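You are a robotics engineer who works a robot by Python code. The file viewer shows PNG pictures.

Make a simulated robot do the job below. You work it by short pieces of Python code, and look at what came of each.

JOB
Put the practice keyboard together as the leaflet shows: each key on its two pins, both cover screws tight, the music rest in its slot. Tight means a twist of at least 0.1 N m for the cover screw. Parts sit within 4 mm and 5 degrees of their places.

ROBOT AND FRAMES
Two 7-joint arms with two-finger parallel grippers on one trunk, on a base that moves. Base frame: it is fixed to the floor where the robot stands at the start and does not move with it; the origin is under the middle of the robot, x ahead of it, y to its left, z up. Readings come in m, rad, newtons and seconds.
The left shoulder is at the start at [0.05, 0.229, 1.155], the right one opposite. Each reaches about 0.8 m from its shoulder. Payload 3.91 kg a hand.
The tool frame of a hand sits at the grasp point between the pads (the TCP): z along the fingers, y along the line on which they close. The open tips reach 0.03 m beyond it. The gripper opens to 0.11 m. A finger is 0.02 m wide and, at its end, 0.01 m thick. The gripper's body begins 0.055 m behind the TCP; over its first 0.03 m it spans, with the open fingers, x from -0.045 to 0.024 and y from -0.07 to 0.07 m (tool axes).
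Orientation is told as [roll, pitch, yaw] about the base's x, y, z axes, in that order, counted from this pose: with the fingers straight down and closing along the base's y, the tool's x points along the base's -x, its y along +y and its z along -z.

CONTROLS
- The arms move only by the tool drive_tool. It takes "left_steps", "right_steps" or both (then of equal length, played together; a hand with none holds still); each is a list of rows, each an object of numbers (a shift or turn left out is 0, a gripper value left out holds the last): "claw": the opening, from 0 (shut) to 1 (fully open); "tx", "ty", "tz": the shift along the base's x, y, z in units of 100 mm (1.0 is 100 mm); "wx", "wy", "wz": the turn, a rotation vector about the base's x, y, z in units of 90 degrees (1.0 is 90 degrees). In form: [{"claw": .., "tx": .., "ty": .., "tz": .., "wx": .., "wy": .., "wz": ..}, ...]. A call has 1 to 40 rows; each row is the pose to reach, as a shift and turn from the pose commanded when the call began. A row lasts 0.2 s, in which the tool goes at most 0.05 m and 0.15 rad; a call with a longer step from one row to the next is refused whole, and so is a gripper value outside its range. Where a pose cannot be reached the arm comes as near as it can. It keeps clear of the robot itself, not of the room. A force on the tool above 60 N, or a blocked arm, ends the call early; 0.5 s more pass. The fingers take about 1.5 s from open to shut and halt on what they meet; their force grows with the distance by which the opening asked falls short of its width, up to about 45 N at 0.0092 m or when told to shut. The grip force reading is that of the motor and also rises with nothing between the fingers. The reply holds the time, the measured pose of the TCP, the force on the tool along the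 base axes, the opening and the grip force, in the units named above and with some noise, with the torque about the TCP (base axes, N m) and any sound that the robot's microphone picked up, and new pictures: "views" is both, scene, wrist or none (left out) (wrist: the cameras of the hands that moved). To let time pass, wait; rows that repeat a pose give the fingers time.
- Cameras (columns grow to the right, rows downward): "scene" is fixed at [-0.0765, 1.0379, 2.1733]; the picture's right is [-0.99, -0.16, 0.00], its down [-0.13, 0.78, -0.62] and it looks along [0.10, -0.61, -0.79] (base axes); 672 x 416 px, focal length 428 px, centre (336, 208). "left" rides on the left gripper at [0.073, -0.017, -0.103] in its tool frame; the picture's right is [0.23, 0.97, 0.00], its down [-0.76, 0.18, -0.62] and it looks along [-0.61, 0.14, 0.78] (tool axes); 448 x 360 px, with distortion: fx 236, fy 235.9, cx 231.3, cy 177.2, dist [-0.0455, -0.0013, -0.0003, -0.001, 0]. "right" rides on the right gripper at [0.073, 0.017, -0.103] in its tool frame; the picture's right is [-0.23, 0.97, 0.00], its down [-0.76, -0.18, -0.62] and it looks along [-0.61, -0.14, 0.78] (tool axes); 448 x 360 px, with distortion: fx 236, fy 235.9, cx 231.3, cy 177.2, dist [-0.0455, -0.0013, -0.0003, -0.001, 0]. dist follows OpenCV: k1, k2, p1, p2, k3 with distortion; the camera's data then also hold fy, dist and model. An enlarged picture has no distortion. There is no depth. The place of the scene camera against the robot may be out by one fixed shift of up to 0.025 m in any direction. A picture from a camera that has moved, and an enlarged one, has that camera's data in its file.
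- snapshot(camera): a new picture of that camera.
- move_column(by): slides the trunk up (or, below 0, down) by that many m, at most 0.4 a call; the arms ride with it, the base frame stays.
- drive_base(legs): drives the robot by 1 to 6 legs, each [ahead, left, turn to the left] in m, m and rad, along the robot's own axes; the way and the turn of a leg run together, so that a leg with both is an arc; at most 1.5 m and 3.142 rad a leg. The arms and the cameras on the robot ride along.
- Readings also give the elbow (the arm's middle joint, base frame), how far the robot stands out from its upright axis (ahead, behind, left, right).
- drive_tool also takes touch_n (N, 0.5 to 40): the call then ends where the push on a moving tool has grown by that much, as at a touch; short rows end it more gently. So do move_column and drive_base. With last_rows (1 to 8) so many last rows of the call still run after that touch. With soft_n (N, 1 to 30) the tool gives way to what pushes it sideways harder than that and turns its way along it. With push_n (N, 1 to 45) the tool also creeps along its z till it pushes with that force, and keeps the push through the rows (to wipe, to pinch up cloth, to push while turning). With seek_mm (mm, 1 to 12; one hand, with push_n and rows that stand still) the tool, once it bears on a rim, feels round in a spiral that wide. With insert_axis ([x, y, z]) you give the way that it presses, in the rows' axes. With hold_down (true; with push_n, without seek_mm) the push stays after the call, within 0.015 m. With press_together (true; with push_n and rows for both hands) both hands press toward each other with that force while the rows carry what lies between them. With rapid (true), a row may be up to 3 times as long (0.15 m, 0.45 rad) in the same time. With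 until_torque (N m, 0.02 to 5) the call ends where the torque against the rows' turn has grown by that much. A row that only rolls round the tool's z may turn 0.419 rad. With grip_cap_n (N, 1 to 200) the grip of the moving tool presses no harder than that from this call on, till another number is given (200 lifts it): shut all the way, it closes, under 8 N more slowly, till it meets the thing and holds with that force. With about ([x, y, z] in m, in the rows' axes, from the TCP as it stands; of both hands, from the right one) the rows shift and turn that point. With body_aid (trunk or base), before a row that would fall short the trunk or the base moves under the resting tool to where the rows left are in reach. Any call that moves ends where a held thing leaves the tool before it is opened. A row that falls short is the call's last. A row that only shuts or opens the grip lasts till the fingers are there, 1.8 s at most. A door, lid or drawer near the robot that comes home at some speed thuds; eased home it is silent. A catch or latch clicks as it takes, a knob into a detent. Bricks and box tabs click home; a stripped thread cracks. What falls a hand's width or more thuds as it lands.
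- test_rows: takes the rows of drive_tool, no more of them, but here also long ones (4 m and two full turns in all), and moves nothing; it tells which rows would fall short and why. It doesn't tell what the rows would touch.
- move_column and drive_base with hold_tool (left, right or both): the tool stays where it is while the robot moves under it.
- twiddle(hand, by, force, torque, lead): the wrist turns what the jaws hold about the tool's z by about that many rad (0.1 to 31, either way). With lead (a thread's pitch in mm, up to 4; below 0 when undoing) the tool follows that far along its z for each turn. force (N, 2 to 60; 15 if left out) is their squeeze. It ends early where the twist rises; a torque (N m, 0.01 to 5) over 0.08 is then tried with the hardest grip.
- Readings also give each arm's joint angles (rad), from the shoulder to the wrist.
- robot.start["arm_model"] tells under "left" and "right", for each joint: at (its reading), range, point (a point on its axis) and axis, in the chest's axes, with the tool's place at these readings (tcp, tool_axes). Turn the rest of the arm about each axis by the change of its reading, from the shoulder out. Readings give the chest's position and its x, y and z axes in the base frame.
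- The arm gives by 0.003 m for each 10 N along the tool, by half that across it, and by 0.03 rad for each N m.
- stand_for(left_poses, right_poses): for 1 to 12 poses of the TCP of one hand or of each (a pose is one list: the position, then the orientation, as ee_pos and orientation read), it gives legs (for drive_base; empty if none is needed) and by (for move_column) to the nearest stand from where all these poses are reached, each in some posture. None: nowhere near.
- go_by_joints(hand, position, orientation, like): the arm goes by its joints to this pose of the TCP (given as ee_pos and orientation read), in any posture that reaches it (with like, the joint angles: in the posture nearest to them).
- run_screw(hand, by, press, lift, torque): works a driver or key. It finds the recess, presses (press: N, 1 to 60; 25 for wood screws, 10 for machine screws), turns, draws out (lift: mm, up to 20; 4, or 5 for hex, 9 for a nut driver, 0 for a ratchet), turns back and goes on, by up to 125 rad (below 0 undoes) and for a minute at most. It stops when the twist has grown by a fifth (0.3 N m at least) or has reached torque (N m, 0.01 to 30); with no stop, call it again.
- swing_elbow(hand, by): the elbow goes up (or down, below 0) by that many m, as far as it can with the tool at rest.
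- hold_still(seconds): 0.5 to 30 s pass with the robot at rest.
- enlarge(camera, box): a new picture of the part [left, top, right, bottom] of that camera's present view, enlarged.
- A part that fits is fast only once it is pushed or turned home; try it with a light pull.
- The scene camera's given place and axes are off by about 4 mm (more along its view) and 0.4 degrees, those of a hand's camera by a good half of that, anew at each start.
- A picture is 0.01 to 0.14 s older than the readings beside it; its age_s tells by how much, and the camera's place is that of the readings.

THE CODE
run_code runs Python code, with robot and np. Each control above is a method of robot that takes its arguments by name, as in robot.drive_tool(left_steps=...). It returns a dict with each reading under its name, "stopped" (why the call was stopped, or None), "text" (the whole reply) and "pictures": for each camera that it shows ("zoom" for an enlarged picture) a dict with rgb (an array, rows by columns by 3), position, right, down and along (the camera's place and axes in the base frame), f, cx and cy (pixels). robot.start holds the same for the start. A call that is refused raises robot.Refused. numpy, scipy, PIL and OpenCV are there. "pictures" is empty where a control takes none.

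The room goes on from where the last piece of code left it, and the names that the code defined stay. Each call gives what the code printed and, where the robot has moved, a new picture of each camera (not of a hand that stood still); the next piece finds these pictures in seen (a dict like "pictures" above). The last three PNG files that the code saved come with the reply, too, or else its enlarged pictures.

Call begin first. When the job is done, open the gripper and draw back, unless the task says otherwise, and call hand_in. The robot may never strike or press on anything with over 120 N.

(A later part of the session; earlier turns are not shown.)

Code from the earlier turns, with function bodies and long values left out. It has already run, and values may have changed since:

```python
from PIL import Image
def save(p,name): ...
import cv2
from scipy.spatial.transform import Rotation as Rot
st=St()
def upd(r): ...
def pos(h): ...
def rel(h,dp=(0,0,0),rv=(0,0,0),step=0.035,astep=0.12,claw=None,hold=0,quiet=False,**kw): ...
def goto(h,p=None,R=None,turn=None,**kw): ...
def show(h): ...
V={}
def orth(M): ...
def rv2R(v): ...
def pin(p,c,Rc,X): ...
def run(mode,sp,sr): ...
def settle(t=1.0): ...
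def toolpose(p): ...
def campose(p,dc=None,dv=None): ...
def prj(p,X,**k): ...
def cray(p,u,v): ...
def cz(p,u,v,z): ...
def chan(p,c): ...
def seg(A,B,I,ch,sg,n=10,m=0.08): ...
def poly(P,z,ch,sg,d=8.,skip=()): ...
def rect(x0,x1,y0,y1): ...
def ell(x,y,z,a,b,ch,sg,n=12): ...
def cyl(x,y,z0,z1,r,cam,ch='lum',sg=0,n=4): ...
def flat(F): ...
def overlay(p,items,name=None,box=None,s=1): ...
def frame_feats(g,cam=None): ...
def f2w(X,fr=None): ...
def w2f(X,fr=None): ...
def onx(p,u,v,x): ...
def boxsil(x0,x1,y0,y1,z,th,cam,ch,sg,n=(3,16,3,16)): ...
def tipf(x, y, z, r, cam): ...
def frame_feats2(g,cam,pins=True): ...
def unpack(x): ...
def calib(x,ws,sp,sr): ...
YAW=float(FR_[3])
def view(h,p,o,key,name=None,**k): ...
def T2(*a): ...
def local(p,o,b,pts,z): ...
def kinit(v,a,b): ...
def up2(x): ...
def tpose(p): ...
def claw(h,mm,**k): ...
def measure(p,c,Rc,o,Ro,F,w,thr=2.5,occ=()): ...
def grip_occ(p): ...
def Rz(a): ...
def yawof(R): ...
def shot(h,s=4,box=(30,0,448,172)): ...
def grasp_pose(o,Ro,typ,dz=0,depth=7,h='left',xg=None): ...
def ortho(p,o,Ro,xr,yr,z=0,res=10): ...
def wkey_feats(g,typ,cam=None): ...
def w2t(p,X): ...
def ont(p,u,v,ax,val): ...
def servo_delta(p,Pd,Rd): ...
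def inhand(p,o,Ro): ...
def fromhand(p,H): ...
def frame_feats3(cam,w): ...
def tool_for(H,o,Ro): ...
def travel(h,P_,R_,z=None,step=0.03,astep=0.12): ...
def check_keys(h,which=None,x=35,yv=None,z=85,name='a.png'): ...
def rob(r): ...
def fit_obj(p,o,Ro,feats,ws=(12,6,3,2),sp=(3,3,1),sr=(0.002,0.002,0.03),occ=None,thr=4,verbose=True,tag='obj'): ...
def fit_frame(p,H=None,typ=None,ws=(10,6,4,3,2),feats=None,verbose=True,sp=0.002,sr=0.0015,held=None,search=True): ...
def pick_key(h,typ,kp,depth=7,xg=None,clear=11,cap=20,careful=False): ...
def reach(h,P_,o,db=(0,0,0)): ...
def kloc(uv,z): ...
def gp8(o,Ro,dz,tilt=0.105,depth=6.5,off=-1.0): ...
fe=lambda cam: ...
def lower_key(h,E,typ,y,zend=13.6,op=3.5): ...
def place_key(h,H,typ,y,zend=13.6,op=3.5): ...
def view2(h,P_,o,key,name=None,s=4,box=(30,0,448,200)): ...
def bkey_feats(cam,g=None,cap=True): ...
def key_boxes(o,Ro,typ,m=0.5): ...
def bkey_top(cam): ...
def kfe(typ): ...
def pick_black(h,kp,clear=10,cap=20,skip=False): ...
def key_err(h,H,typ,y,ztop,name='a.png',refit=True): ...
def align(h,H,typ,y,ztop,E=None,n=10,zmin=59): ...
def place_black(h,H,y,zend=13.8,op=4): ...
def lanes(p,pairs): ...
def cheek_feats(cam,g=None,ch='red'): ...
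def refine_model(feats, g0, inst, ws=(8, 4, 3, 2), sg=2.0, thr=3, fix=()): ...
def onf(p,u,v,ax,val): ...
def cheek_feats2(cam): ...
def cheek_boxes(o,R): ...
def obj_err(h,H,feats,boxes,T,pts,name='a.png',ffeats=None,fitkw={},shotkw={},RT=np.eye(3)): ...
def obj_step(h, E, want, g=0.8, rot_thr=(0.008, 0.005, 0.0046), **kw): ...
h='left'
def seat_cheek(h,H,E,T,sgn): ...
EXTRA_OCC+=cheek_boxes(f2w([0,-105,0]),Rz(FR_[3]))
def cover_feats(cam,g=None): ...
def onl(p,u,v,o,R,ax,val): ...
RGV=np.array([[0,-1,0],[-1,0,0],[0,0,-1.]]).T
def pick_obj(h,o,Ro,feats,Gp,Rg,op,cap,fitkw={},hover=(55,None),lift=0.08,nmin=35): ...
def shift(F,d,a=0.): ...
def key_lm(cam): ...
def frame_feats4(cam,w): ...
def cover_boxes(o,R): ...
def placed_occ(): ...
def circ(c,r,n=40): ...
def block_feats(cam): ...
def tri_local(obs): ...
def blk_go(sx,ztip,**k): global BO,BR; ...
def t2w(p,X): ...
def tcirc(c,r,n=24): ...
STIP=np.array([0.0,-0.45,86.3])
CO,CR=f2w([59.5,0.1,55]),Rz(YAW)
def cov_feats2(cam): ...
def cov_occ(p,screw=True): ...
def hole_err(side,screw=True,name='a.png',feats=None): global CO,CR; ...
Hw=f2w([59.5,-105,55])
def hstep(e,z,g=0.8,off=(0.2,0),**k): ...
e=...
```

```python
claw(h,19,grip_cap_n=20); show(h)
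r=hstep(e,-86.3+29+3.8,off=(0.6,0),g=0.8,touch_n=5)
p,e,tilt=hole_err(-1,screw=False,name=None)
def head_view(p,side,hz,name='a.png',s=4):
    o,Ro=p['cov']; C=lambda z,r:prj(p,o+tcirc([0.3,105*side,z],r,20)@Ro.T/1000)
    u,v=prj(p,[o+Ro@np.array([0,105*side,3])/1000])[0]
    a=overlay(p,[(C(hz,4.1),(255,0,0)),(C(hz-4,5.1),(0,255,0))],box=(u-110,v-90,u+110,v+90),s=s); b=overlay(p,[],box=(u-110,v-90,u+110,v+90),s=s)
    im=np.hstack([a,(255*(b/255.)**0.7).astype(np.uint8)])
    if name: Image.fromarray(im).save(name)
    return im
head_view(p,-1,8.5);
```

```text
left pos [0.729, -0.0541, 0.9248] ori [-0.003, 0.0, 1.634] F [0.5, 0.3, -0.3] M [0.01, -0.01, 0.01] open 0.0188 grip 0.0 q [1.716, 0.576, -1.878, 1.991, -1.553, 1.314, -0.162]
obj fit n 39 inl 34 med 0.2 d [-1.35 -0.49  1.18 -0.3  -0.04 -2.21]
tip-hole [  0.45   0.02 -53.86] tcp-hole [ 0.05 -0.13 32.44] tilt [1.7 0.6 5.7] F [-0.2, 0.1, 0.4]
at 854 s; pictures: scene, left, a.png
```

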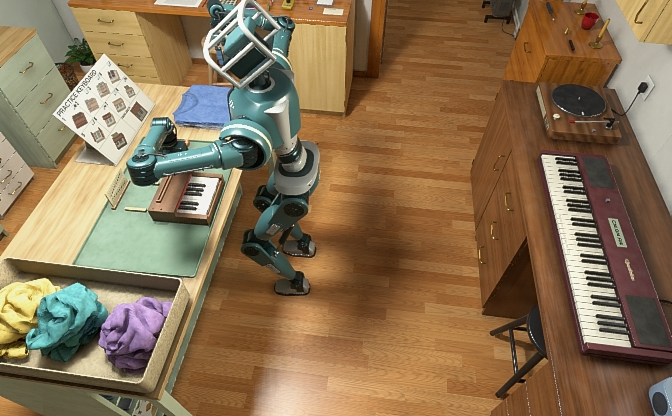

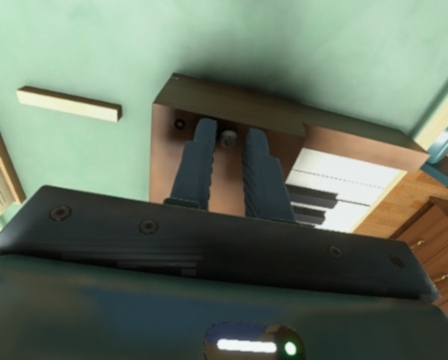

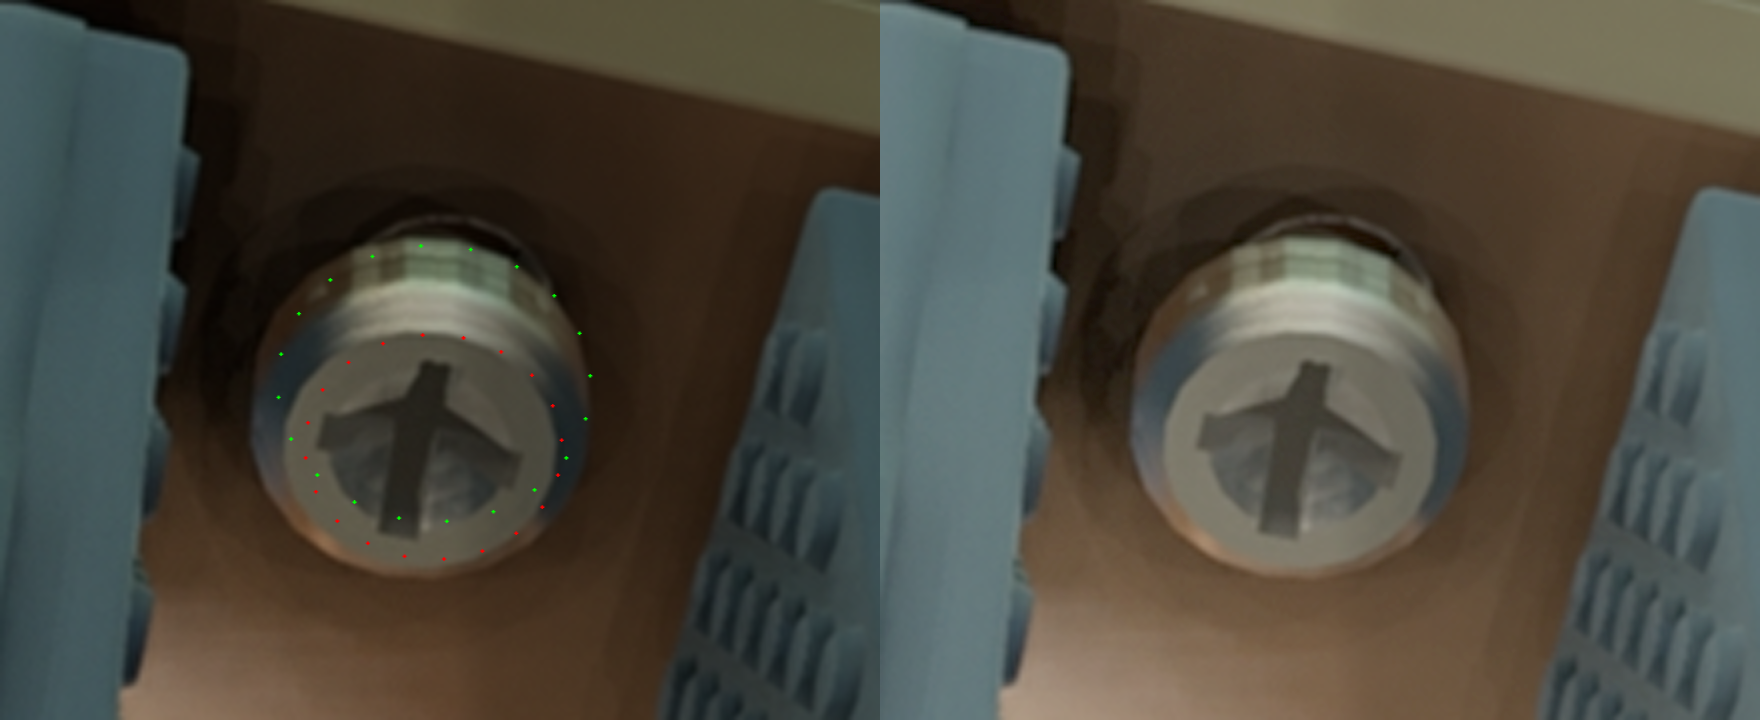

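```python
r=hstep(e,e[2],off=(1.0,0),g=1.0,touch_n=5)
r=upd(robot.twiddle(hand='left',by=6.28,force=15,lead=1.0,torque=0.07)); print(r['text'][:1500]); show(h)
```

```text
time: 879.0
left_ee_pos: [0.7279, -0.0527, 0.9285]
left_orientation: [-0.002, -0.001, 1.632]
left_ft_force: [-0.2, 0.4, 0.1]
left_mean force: [-0.07, 0.04, 0.0]
left_moment: [0.02, -0.04, 0.01]
left_opening: 0.0173
left_grasp_force: 0.0
left_joint angles: [1.445, 0.613, -1.569, 1.993, -1.696, 1.546, -0.178]
left_elbow: [0.6358, 0.2348, 1.1306]
right_ee_pos: [0.6681, -0.59, 1.0994]
right_orientation: [0.001, 0.001, 0.047]
right_ft_force: [-0.1, -0.2, 0.8]
right_mean force: [0.26, -0.01, -0.3]
right_moment: [0.02, 0.02, 0.01]
right_opening: 0.1102
right_grasp_force: 0.1
right_joint angles: [1.923, 1.628, -1.459, 2.053, -1.361, 1.988, -2.669]
right_elbow: [0.4204, -0.7098, 1.1635]
trunk travel left (down, up): [-0.379, 0.124]
robot x, y, heading: [0.3432, -0.172, 0.047]
stands out: [0.446, 0.295, 0.447, 0.598]
chest position: [0.3434, -0.171, 1.1628]
chest axes: [[0.9988, 0.0494, 0.0], [-0.0494, 0.9988, 0.0], [0.0, 0.0, 1.0]]
fingers rolled: 6.283
strokes: 4
left pos [0.7279, -0.0527, 0.9285] ori [-0.002, -0.001, 1.632] F [-0.2, 0.4, 0.1] M [0.02, -0.04, 0.01] open 0.0173 grip 0.0 q [1.445, 0.613, -1.569, 1.993, -1.696, 1.546, -0.178]
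at 879 s; pictures: scene
```

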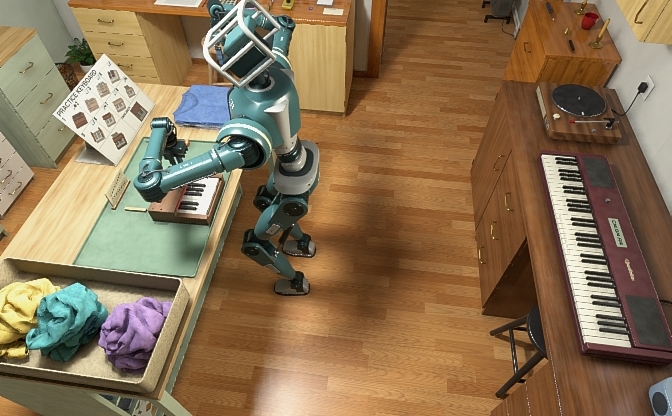

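```python
p,e,tilt=hole_err(-1,screw=False,name=None); head_view(p,-1,8.0);
```

```text
obj fit n 41 inl 35 med 0.26 d [-0.6  -1.28  0.95  0.3  -1.57 -0.62]
tip-hole [  1.17   0.29 -53.09] tcp-hole [ 0.5   0.36 33.21] tilt [-0.8 -2.6  2.3] F [0.8, -0.1, -0.4]
at 880 s; pictures: scene, a.png
```

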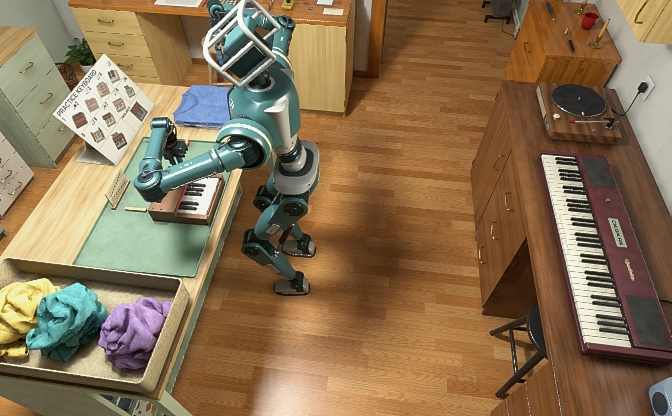

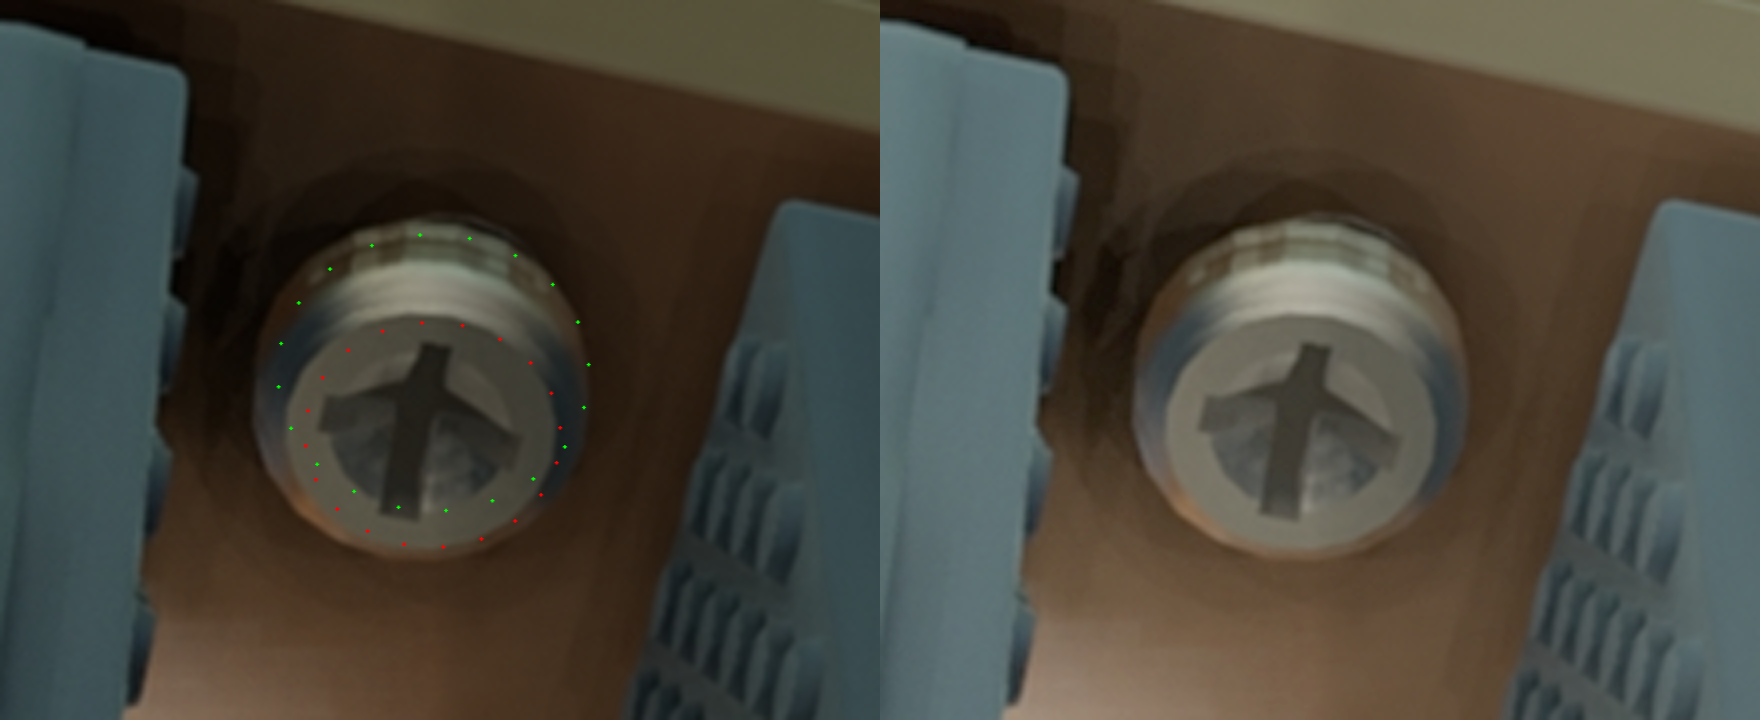

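```python
r=hstep(e,-86.3+29+3.0,off=(1.1,0),g=0.8,touch_n=5)
p,e,tilt=hole_err(-1,screw=False,name=None)
r=upd(robot.twiddle(hand='left',by=12.57,force=15,lead=1.0,torque=0.07)); print(r['text'].split('chest axes')[1], r['stopped']); show(h)
p,e,tilt=hole_err(-1,screw=False,name=None); head_view(p,-1,6.0);
```

```text
obj fit n 41 inl 35 med 0.35 d [-0.69 -0.77  1.06 -0.04 -0.44 -0.19]
tip-hole [  1.12   0.13 -54.63] tcp-hole [ 0.41  0.3  31.67] tilt [-2.  -3.   1.5] F [0.1, -0.8, 0.4]
: [[0.9988, 0.0494, 0.0], [-0.0494, 0.9988, 0.0], [0.0, 0.0, 1.0]]
fingers rolled: 12.566
strokes: 6 None
left pos [0.7268, -0.0531, 0.9262] ori [-0.011, 0.001, 1.623] F [-0.1, 0.6, -0.4] M [-0.01, 0.03, 0.0] open 0.018 grip 0.0 q [1.257, 0.599, -1.367, 1.998, -1.808, 1.693, -0.211]
obj fit n 35 inl 30 med 0.25 d [ 0.22 -0.27  1.11 -0.35 -1.15 -0.82]
tip-hole [  1.56  -0.21 -55.85] tcp-hole [ 0.38 -0.02 30.44] tilt [-2.2 -8.5 -5.6] F [0.1, -0.2, -0.5]
at 925 s; pictures: scene, a.png
```

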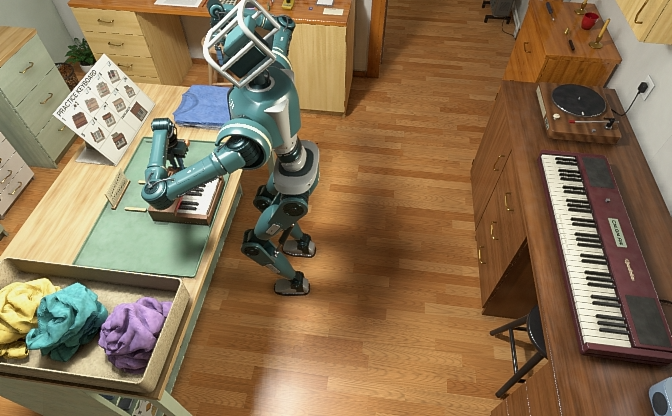

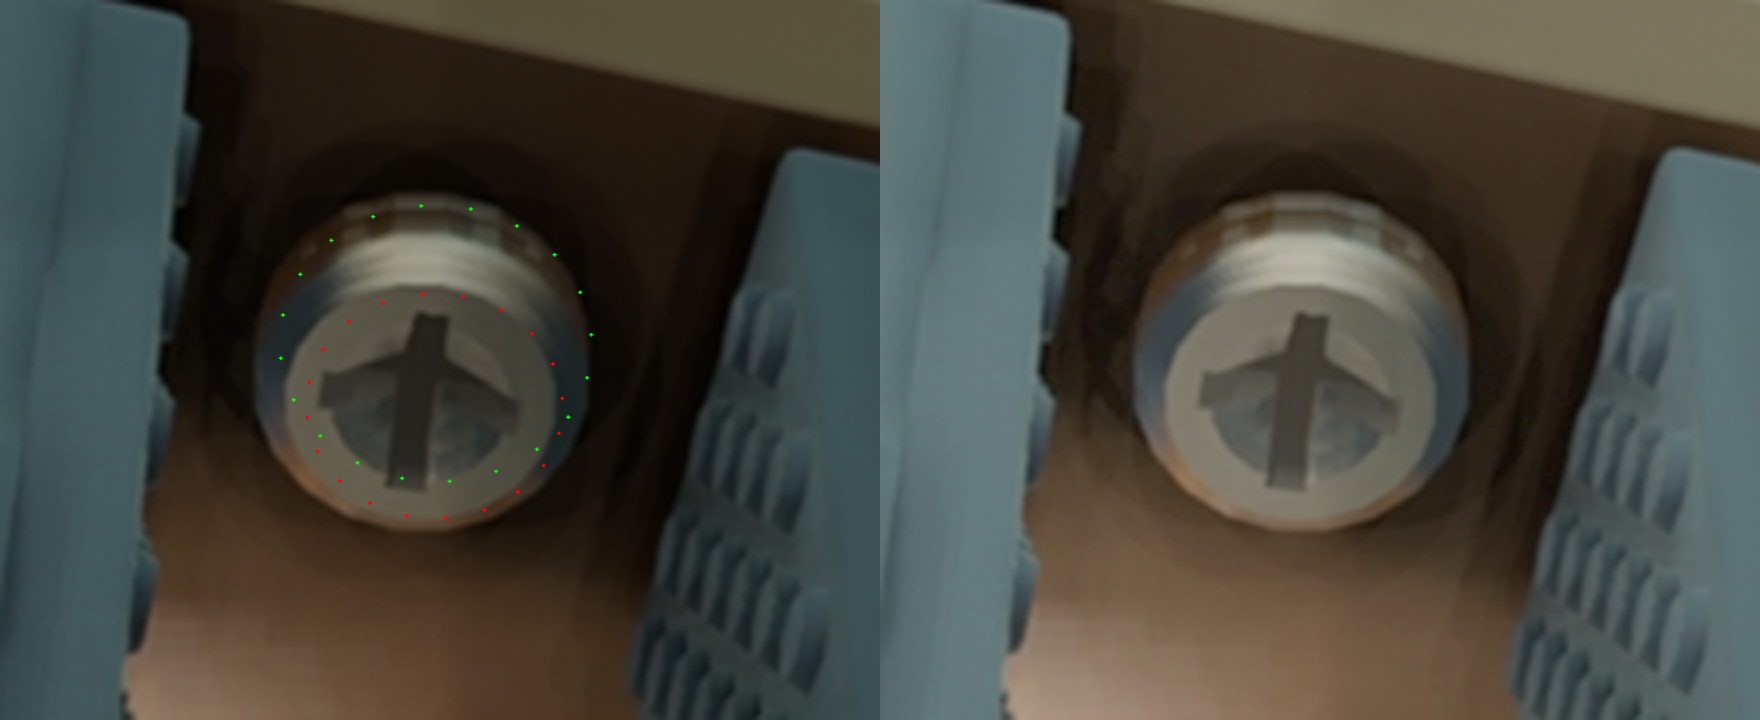

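```python
print(st.r['left_elbow'])
r=upd(robot.twiddle(hand='left',by=15,force=20,lead=0.25,torque=0.07)); print(r['text'].split('chest axes')[1], r['stopped']); show(h); print(st.r['left_elbow'])
```

```text
[0.6284, 0.2297, 1.0832]
: [[0.9988, 0.0494, 0.0], [-0.0494, 0.9988, 0.0], [0.0, 0.0, 1.0]]
fingers rolled: 9.913
strokes: 6
stopped: the twist at the wrist rose to the torque asked for the twist at the wrist rose to the torque asked for
left pos [0.7268, -0.0526, 0.9258] ori [-0.011, -0.003, 1.467] F [-0.8, 0.4, 0.0] M [-0.02, -0.02, -0.02] open 0.0169 grip 0.1 q [1.23, 0.595, -1.339, 2.0, -1.826, 1.714, -0.374]
[0.6277, 0.2283, 1.0775]
at 967 s; pictures: scene, left
```

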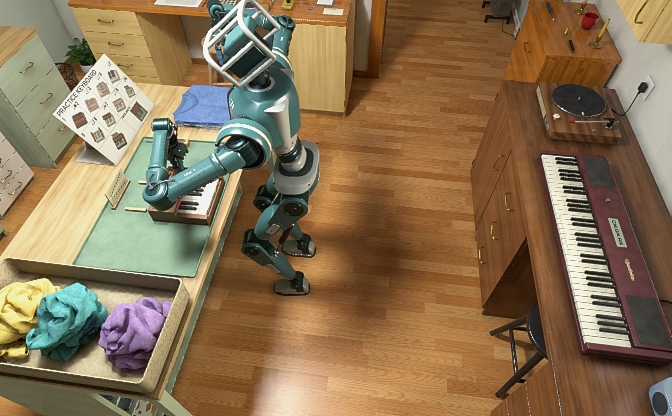

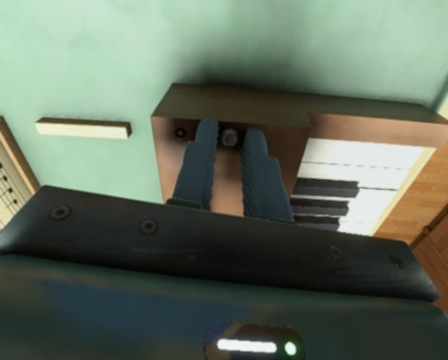

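```python
p,e,tilt=hole_err(-1,screw=False,name='b.png'); head_view(p,-1,4.3); V['sR0']=p
```

```text
obj fit n 39 inl 30 med 0.25 d [-0.43 -1.77  0.66 -0.16 -0.82  1.06]
tip-hole [  1.81   0.29 -56.26] tcp-hole [ 0.27  0.44 30.03] tilt [   0.1  -12.8 -163. ] F [-0.2, 0.3, -0.2]
at 967 s; pictures: scene, b.png, a.png
```

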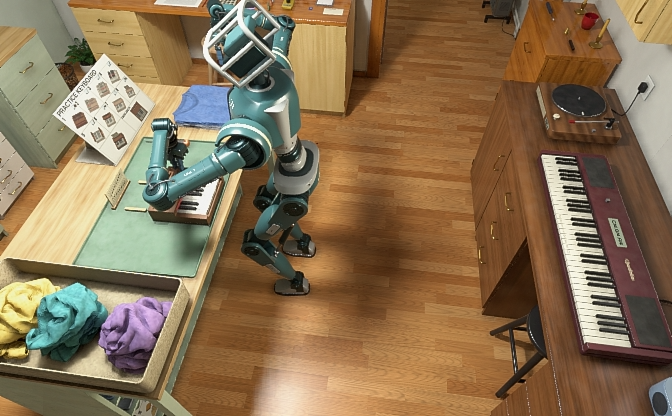

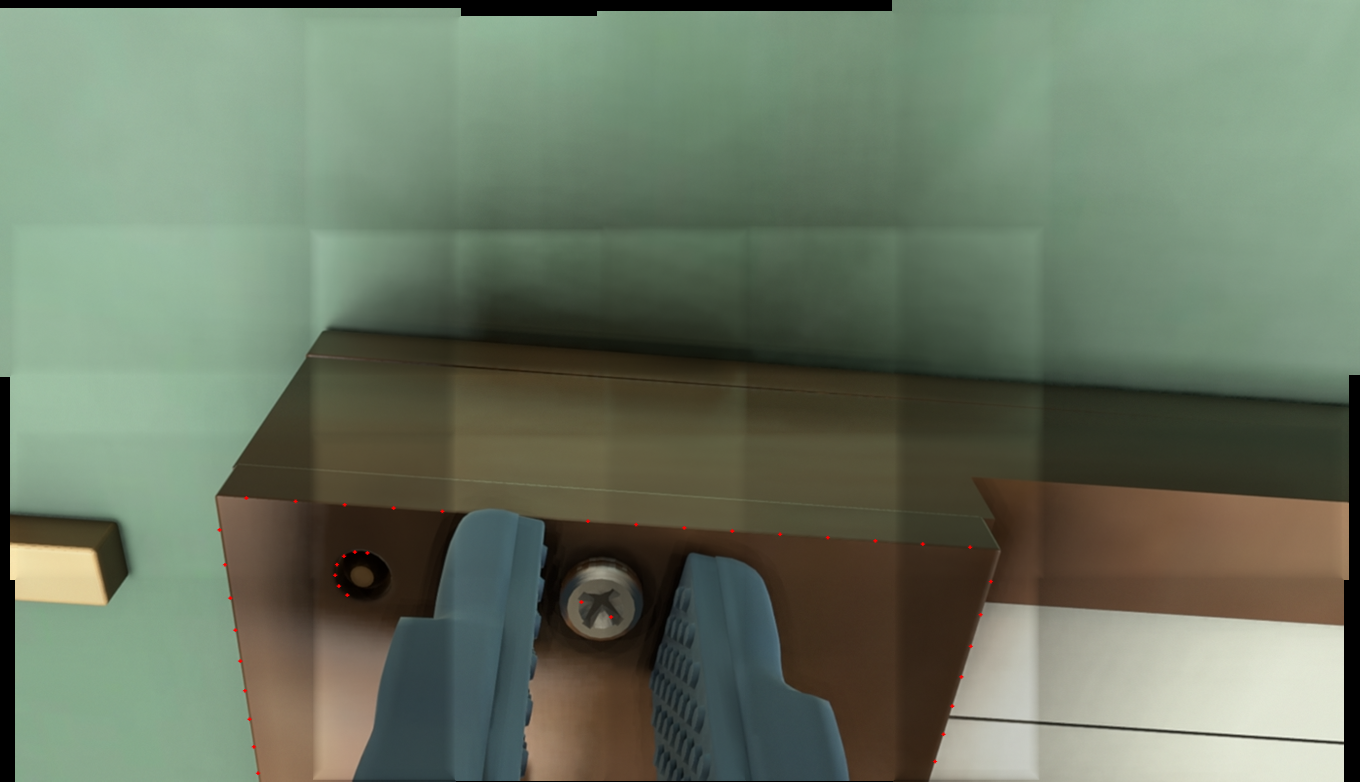

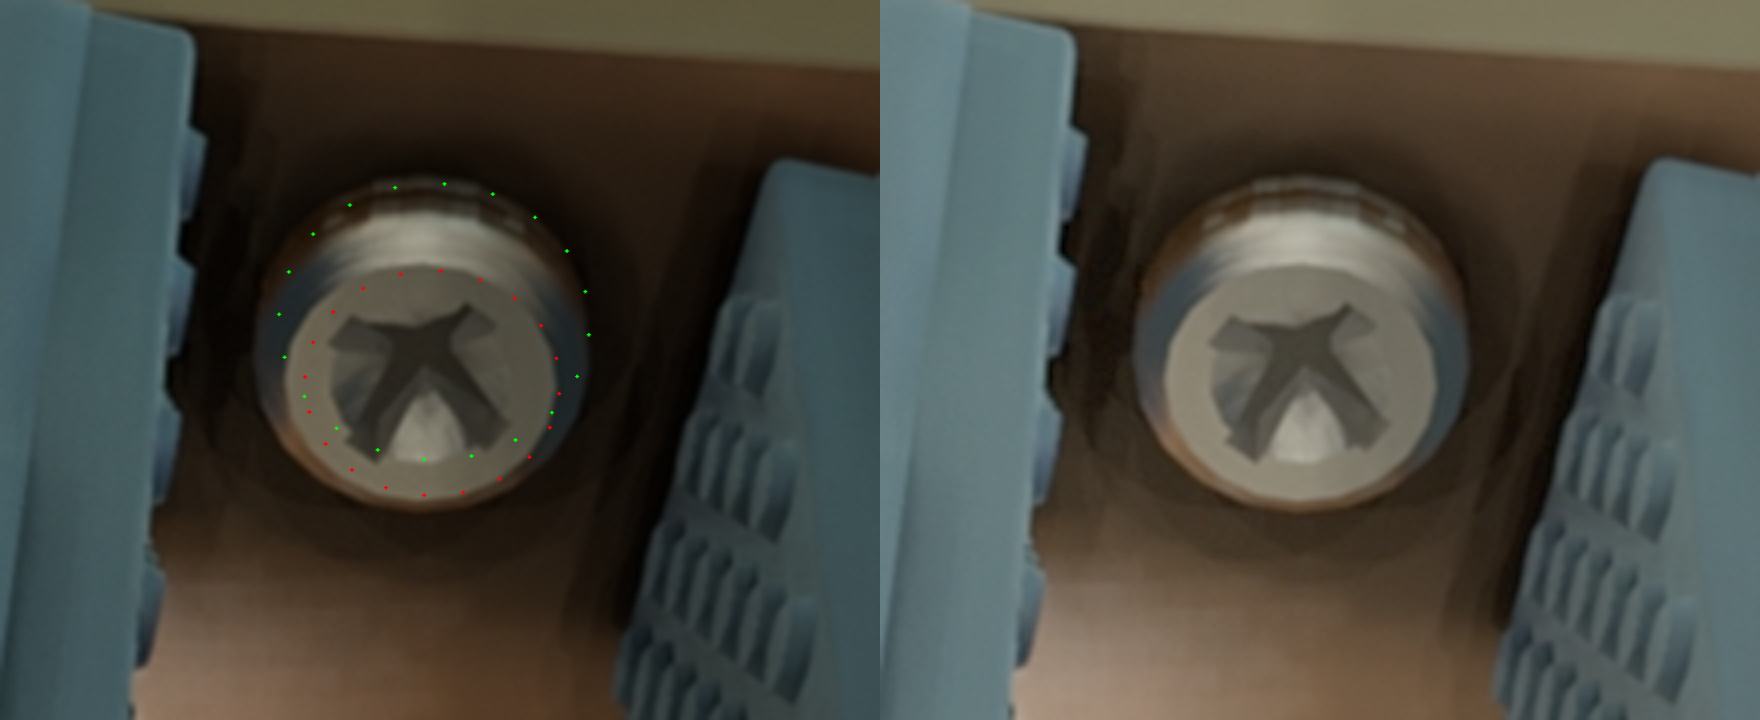

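```python
def meanM(n=6):
    Ms=[];Fs=[]
    for i in range(n):
        settle(0.5); Ms.append(st.r[h+'_moment']); Fs.append(st.r[h+'_ft_force'])
    return np.mean(Ms,0),np.mean(Fs,0)
rel(h,[0,0,-0.0003],[0,0.009,0],touch_n=5)
p,e,tilt=hole_err(-1,screw=False,name=None); im0=head_view(p,-1,4.3,name=None)
M0,F0=meanM(); print('zero',M0,F0)
claw(h,0,grip_cap_n=200); show(h); M,F=meanM(4); print('gripped',M,F)
tot=0
for i in range(12):
    rel(h,[0,0,0],[0,0,-0.04],astep=0.02); tot+=0.04; M,F=meanM(3); print(round(tot,2),st.r['left_orientation'][2],M.round(3),F.round(1),st.r['left_opening'], 'sound' in st.r.get('text',''))
    if M[2]-M0[2]>0.16: break
p=shot(h,s=5,box=(180,90,280,175)); save(p,'a.png')
```

```text
obj fit n 40 inl 34 med 0.36 d [-0.42 -1.39  0.81 -0.01 -1.1   2.3 ]
tip-hole [  1.29   0.22 -56.26] tcp-hole [ 0.49  0.48 30.04] tilt [  -1.8   -4.4 -163.8] F [0.4, -0.7, -0.6]
zero [-0.005  -0.0117 -0.01  ] [-0.3333 -0.0167 -0.0833]
left pos [0.7291, -0.0523, 0.9263] ori [-0.005, 0.002, 1.466] F [-0.1, 0.6, 0.1] M [0.0, -0.04, -0.02] open 0.009 grip 44.8 q [1.23, 0.593, -1.337, 1.993, -1.817, 1.714, -0.379]
gripped [ 0.01    0.0275 -0.01  ] [-0.25  -0.225  0.025]
0.04 1.431 [0.013 0.013 0.003] [ 0.2 -0.1  2.4] 0.009 False
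0.08 1.393 [-0.017 -0.023  0.013] [2.9 0.1 0.1] 0.009 False
0.12 1.35 [ 0.04 -0.04  0.04] [ 3.  -0.2  0.6] 0.009 False
0.16 1.31 [ 0.007 -0.053  0.01 ] [ 3.6  0.3 -0.4] 0.0089 False
0.2 1.27 [ 0.013 -0.037  0.017] [ 3.   0.4 -0.3] 0.0089 False
0.24 1.231 [-0.017 -0.01  -0.01 ] [ 0.  -0.1 -0.2] 0.0089 False
0.28 1.196 [0.003 0.007 0.03 ] [ 0.1 -0.1  0. ] 0.0089 False
0.32 1.149 [-0.03  -0.057  0.01 ] [-0.1  0.6 -0.1] 0.0089 False
0.36 1.111 [ 0.017 -0.01   0.003] [0.2 0.3 0.2] 0.0089 False
0.4 1.072 [-0.013  0.02  -0.01 ] [-0.2  0.1  0. ] 0.0089 False
0.44 1.033 [0.017 0.02  0.013] [ 0.4  0.1 -0.2] 0.0089 False
0.48 0.99 [0.003 0.003 0.023] [0.6 0.5 0.2] 0.0089 False
at 1001 s; pictures: scene, left, a.png
```

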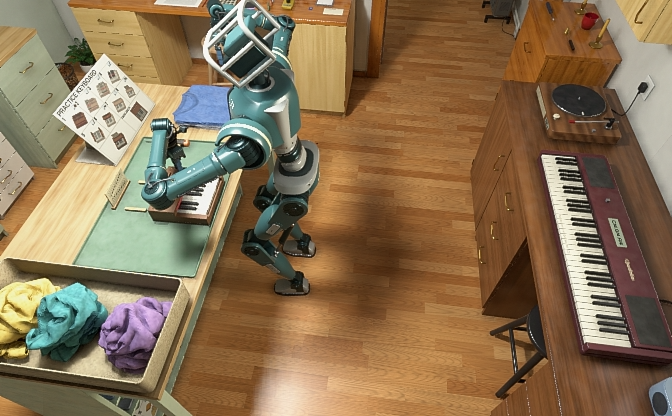

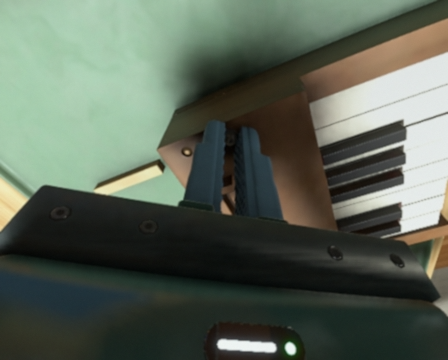

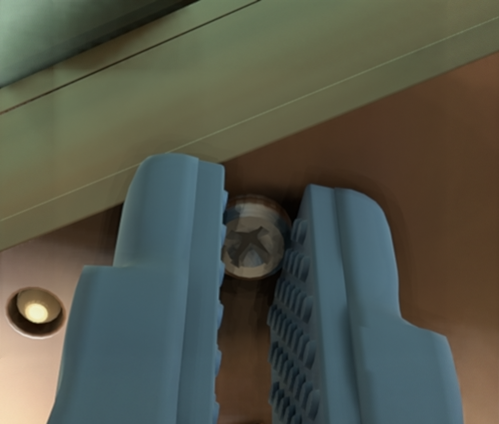

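```python
def turn_read(n,da,lim):
    tot=0
    for i in range(n):
        r=rel(h,[0,0,0],[0,0,-da],astep=0.025); m1=st.r[h+'_moment'][2]; tot+=da; M,F=meanM(3); print(round(tot,2),st.r['left_orientation'][2],m1,M.round(3),F.round(1),st.r['left_opening'], r['text'].split('chest axes')[1].split('\n')[1:])
        if M[2]-M0[2]>lim: return True
    return False
ok=turn_read(12,0.1,0.07); show(h)
p=shot(h,s=5,box=(180,90,280,175)); save(p,'a.png')
```

```text
0.1 0.891 0.1 [-0.003 -0.03   0.02 ] [ 2.9 -0.2 -0. ] 0.0089 []
0.2 0.792 0.05 [-0.017 -0.097  0.017] [3.  0.2 0.3] 0.0089 []
0.3 0.69 0.11 [ 0.003 -0.08   0.02 ] [ 3.5  0.5 -0.3] 0.0089 []
0.4 0.593 0.12 [ 0.03  -0.08   0.047] [2.4 0.5 0.5] 0.0089 []
0.5 0.493 0.12 [ 0.003 -0.07   0.01 ] [3.4 0.6 0.2] 0.0089 []
0.6 0.388 0.08 [ 0.013 -0.007  0.043] [ 0.2 -0.1  0.1] 0.0089 []
0.7 0.293 0.21 [-0.013 -0.053  0.02 ] [ 3.5  0.2 -0.2] 0.0089 []
0.8 0.193 0.03 [-0.003 -0.003  0.007] [ 0. -0.  0.] 0.009 []
0.9 0.087 0.1 [-0.01  -0.07   0.047] [2.9 0.  0.2] 0.009 []
1.0 -0.011 0.05 [0.007 0.023 0.047] [-0.3  0.  -0.1] 0.0091 []
1.1 -0.109 0.07 [ 0.03  -0.02   0.023] [ 0.3 -0.6 -0.2] 0.0091 []
1.2 -0.208 0.08 [-0.013  0.027  0.077] [-0.1  0.4  0.2] 0.0093 []
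left pos [0.7288, -0.0529, 0.9255] ori [-0.009, 0.001, -0.208] F [-0.2, 1.2, 0.3] M [0.01, 0.04, 0.05] open 0.0093 grip 44.6 q [1.319, 0.607, -1.44, 1.99, -1.761, 1.635, -2.039]
at 1032 s; pictures: scene, left, a.png
```

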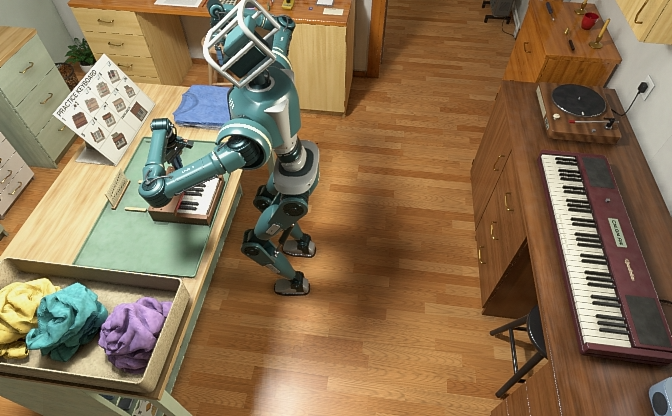

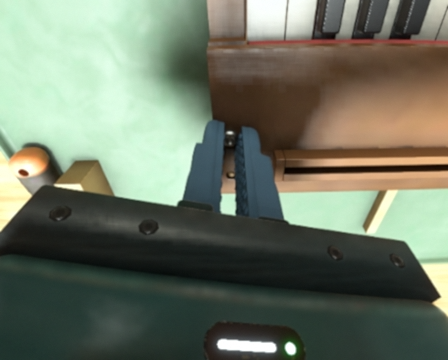

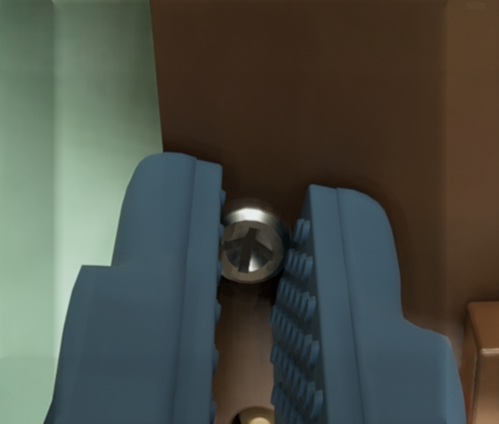

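```python
def head_ortho(p,side,hz=4.0,R_=7,s=40):
    o,Ro=p['cov']; g=(np.arange(2*R_*s)+.5)/s-R_
    X,Y=np.meshgrid(-g,-g,indexing='ij')  # up = frame +x, left = frame +y
    Q=prj(p,o+np.c_[X.ravel()+0.6,Y.ravel()+105*side,np.full(X.size,hz)]@Ro.T/1000).astype(np.float32).reshape(*X.shape,2)
    im=cv2.remap(p['rgb'],Q[...,0],Q[...,1],cv2.INTER_CUBIC); return (255*(im/255.)**0.7).astype(np.uint8)
claw(h,19)
goto(h,None,Rz(YAW)@RGV,astep=0.2)
p,e,tilt=hole_err(-1,screw=False,name=None); V['sR1']=p
head_view(p,-1,4.0,name='b.png')
Image.fromarray(np.hstack([head_ortho(V['sR0'],-1,4.3),head_ortho(p,-1)])).save('a.png')
```

```text
obj fit n 38 inl 30 med 0.28 d [ 0.16 -0.21  2.21 -0.3  -1.13 -1.02]
tip-hole [  0.36   0.01 -56.48] tcp-hole [ 0.71  0.36 29.82] tilt [-4.1  9.3 -1.9] F [-0.6, 0.8, -0.2]
at 1035 s; pictures: scene, left, b.png, a.png
```

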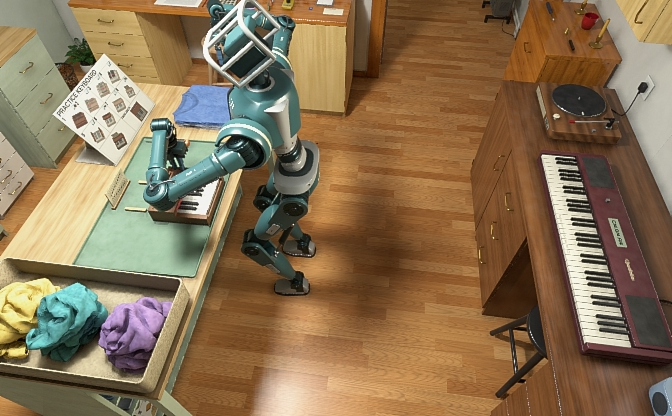

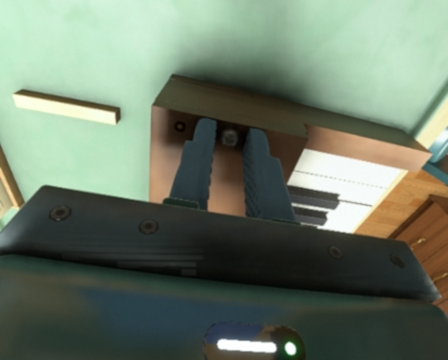

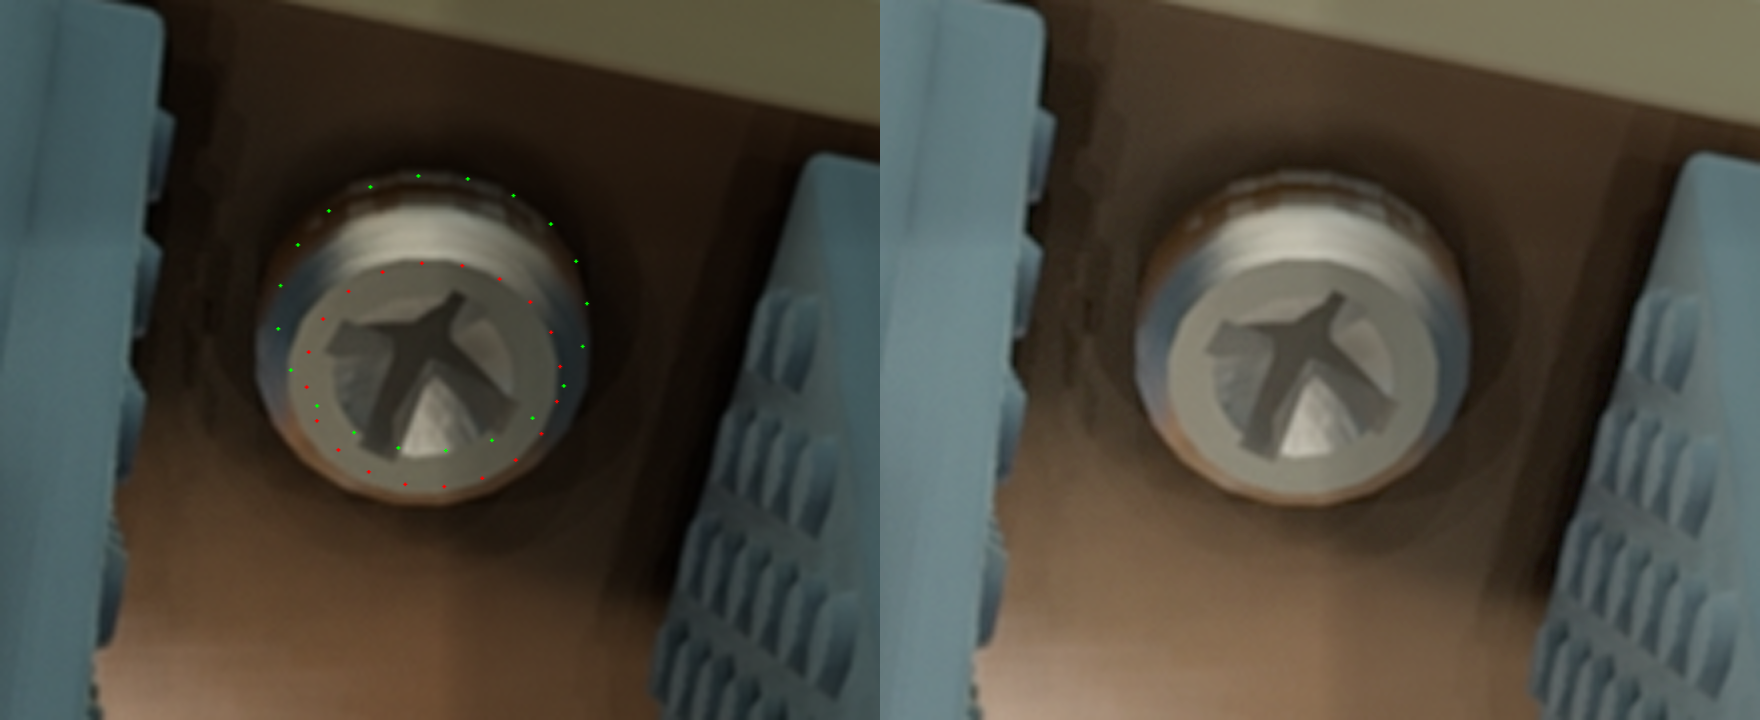

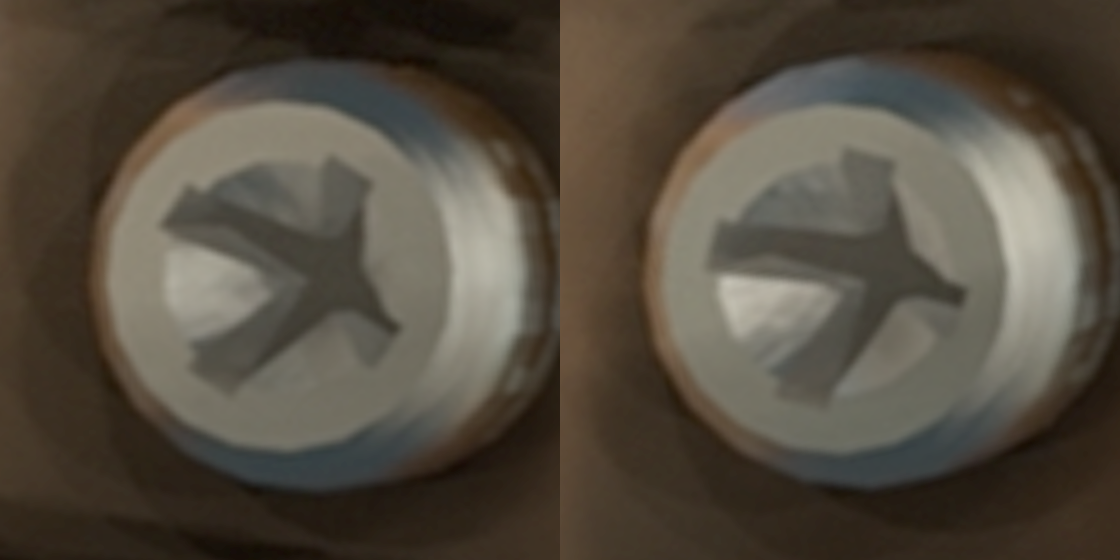

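```python
rel(h,[0,0,0],[0.003,-0.007,0],touch_n=5)
claw(h,0,grip_cap_n=200); show(h)
y0=st.r['left_orientation'][2]
r=rel(h,[0,0,0],[0,0,-1.0],astep=0.04,until_torque=0.2); show(h); print(r['text'].split('chest axes')[1].split('\n')[1:], 'rolled',y0-st.r['left_orientation'][2])
M,F=meanM(3); print(M,F)
claw(h,19); goto(h,None,Rz(YAW)@RGV,astep=0.2)
p,e,tilt=hole_err(-1,screw=False,name=None); V['sR2']=p
Image.fromarray(np.hstack([head_ortho(V['sR1'],-1),head_ortho(p,-1)])).save('a.png')
```

```text
left pos [0.7284, -0.0528, 0.9257] ori [0.0, -0.009, 1.625] F [-0.7, -0.5, 0.3] M [0.01, 0.01, -0.02] open 0.0087 grip 45.2 q [1.22, 0.585, -1.326, 1.988, -1.822, 1.733, -0.218]
left pos [0.7288, -0.0526, 0.9256] ori [-0.004, -0.009, 0.636] F [2.9, -0.3, 0.0] M [-0.06, -0.07, 0.14] open 0.0093 grip 44.9 q [1.278, 0.602, -1.393, 1.997, -1.798, 1.676, -1.194]
[] rolled 0.989
[ 0.0133 -0.0867  0.06  ] [ 3.2333 -0.1333  0.3   ]
obj fit n 36 inl 28 med 0.28 d [ 0.93 -0.45  1.03  0.11 -1.44 -3.04]
tip-hole [  0.89   0.1  -56.39] tcp-hole [ 0.58  0.23 29.91] tilt [-1.6  1.6 -0.4] F [-0.7, 0.2, 0.0]
at 1048 s; pictures: scene, a.png
```

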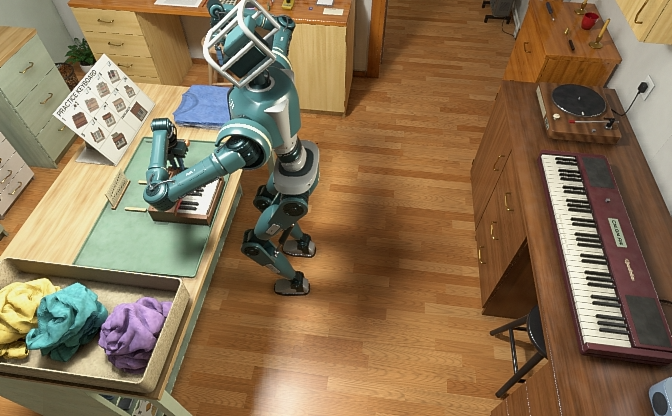

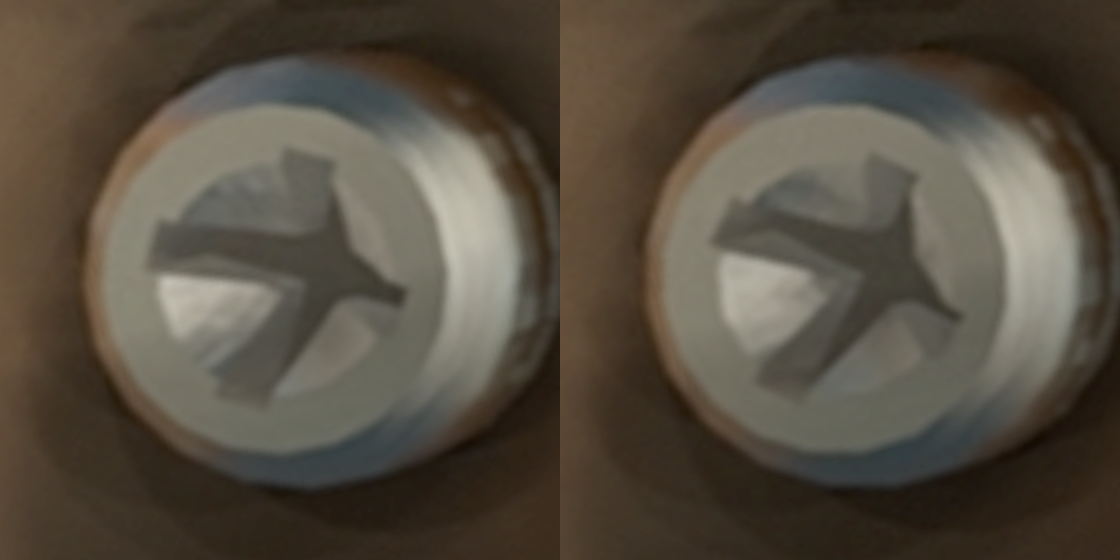

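```python
def stroke(side,key,prev,lim,ang=1.0,astep=0.06,name='a.png'):
    claw(h,0,grip_cap_n=200); F=settle(0.6)['left_mean force']; print('gripped',st.r['left_opening'],F)
    y0=st.r['left_orientation'][2]
    r=rel(h,[0,0,0],[0,0,-ang],astep=astep,until_torque=lim); print('M',st.r['left_moment'],'F',st.r['left_ft_force'],r['text'].split('chest axes')[1].split('\n')[1:], 'rolled',round(y0-st.r['left_orientation'][2],3))
    claw(h,19); goto(h,None,Rz(YAW)@RGV,astep=0.2)
    p,e,tilt=hole_err(side,screw=False,name=None); V[key]=p
    if name: Image.fromarray(np.hstack([head_ortho(V[prev],side),head_ortho(p,side)])).save(name)
    return p,e,tilt
rel(h,[0,0,-0.0006],step=0.0003,touch_n=3); p,e,tilt=hole_err(-1,screw=False,name=None); print(st.r['left_mean force'])
p,e,tilt=stroke(-1,'sR3','sR2',0.15)
p,e,tilt=stroke(-1,'sR4','sR3',0.2,astep=0.1,name='b.png')
```

```text
obj fit n 36 inl 27 med 0.3 d [ 0.95 -0.41  0.98  0.02 -1.28 -3.24]
tip-hole [  0.96   0.18 -56.35] tcp-hole [ 0.62  0.3  29.95] tilt [-1.5  1.3 -0.3] F [-0.1, 0.3, -0.1]
[-0.1, 0.13, -0.29]
gripped 0.0089 [-0.6, 0.02, 0.09]
STOPPED stopped in row 4 (left hand): the torque grew by the amount asked; the commanded pose is now the measured one
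M [0.01, 0.06, 0.03] F [0.3, -0.2, -0.1] ['stopped in row 4 (left hand): the torque grew by the amount asked; the commanded pose is now the measured one'] rolled 0.132
obj fit n 37 inl 26 med 0.19 d [-1.21  0.02  0.73 -0.02 -0.94 -2.21]
tip-hole [  0.87   0.07 -56.89] tcp-hole [ 0.6   0.2  29.41] tilt [-1.5  2.1  6.5] F [-0.1, 0.4, 1.1]
gripped 0.0088 [-0.05, -0.16, 0.34]
M [0.03, -0.02, 0.12] F [0.3, -0.7, -0.1] [] rolled 1.002
obj fit n 37 inl 26 med 0.16 d [-1.25  0.02  0.75  0.01 -1.11 -2.32]
tip-hole [  1.03  -0.   -56.51] tcp-hole [ 0.78  0.13 29.79] tilt [-1.6  2.3  4.8] F [0.2, -0.2, 0.1]
at 1060 s; pictures: scene, a.png, b.png
```

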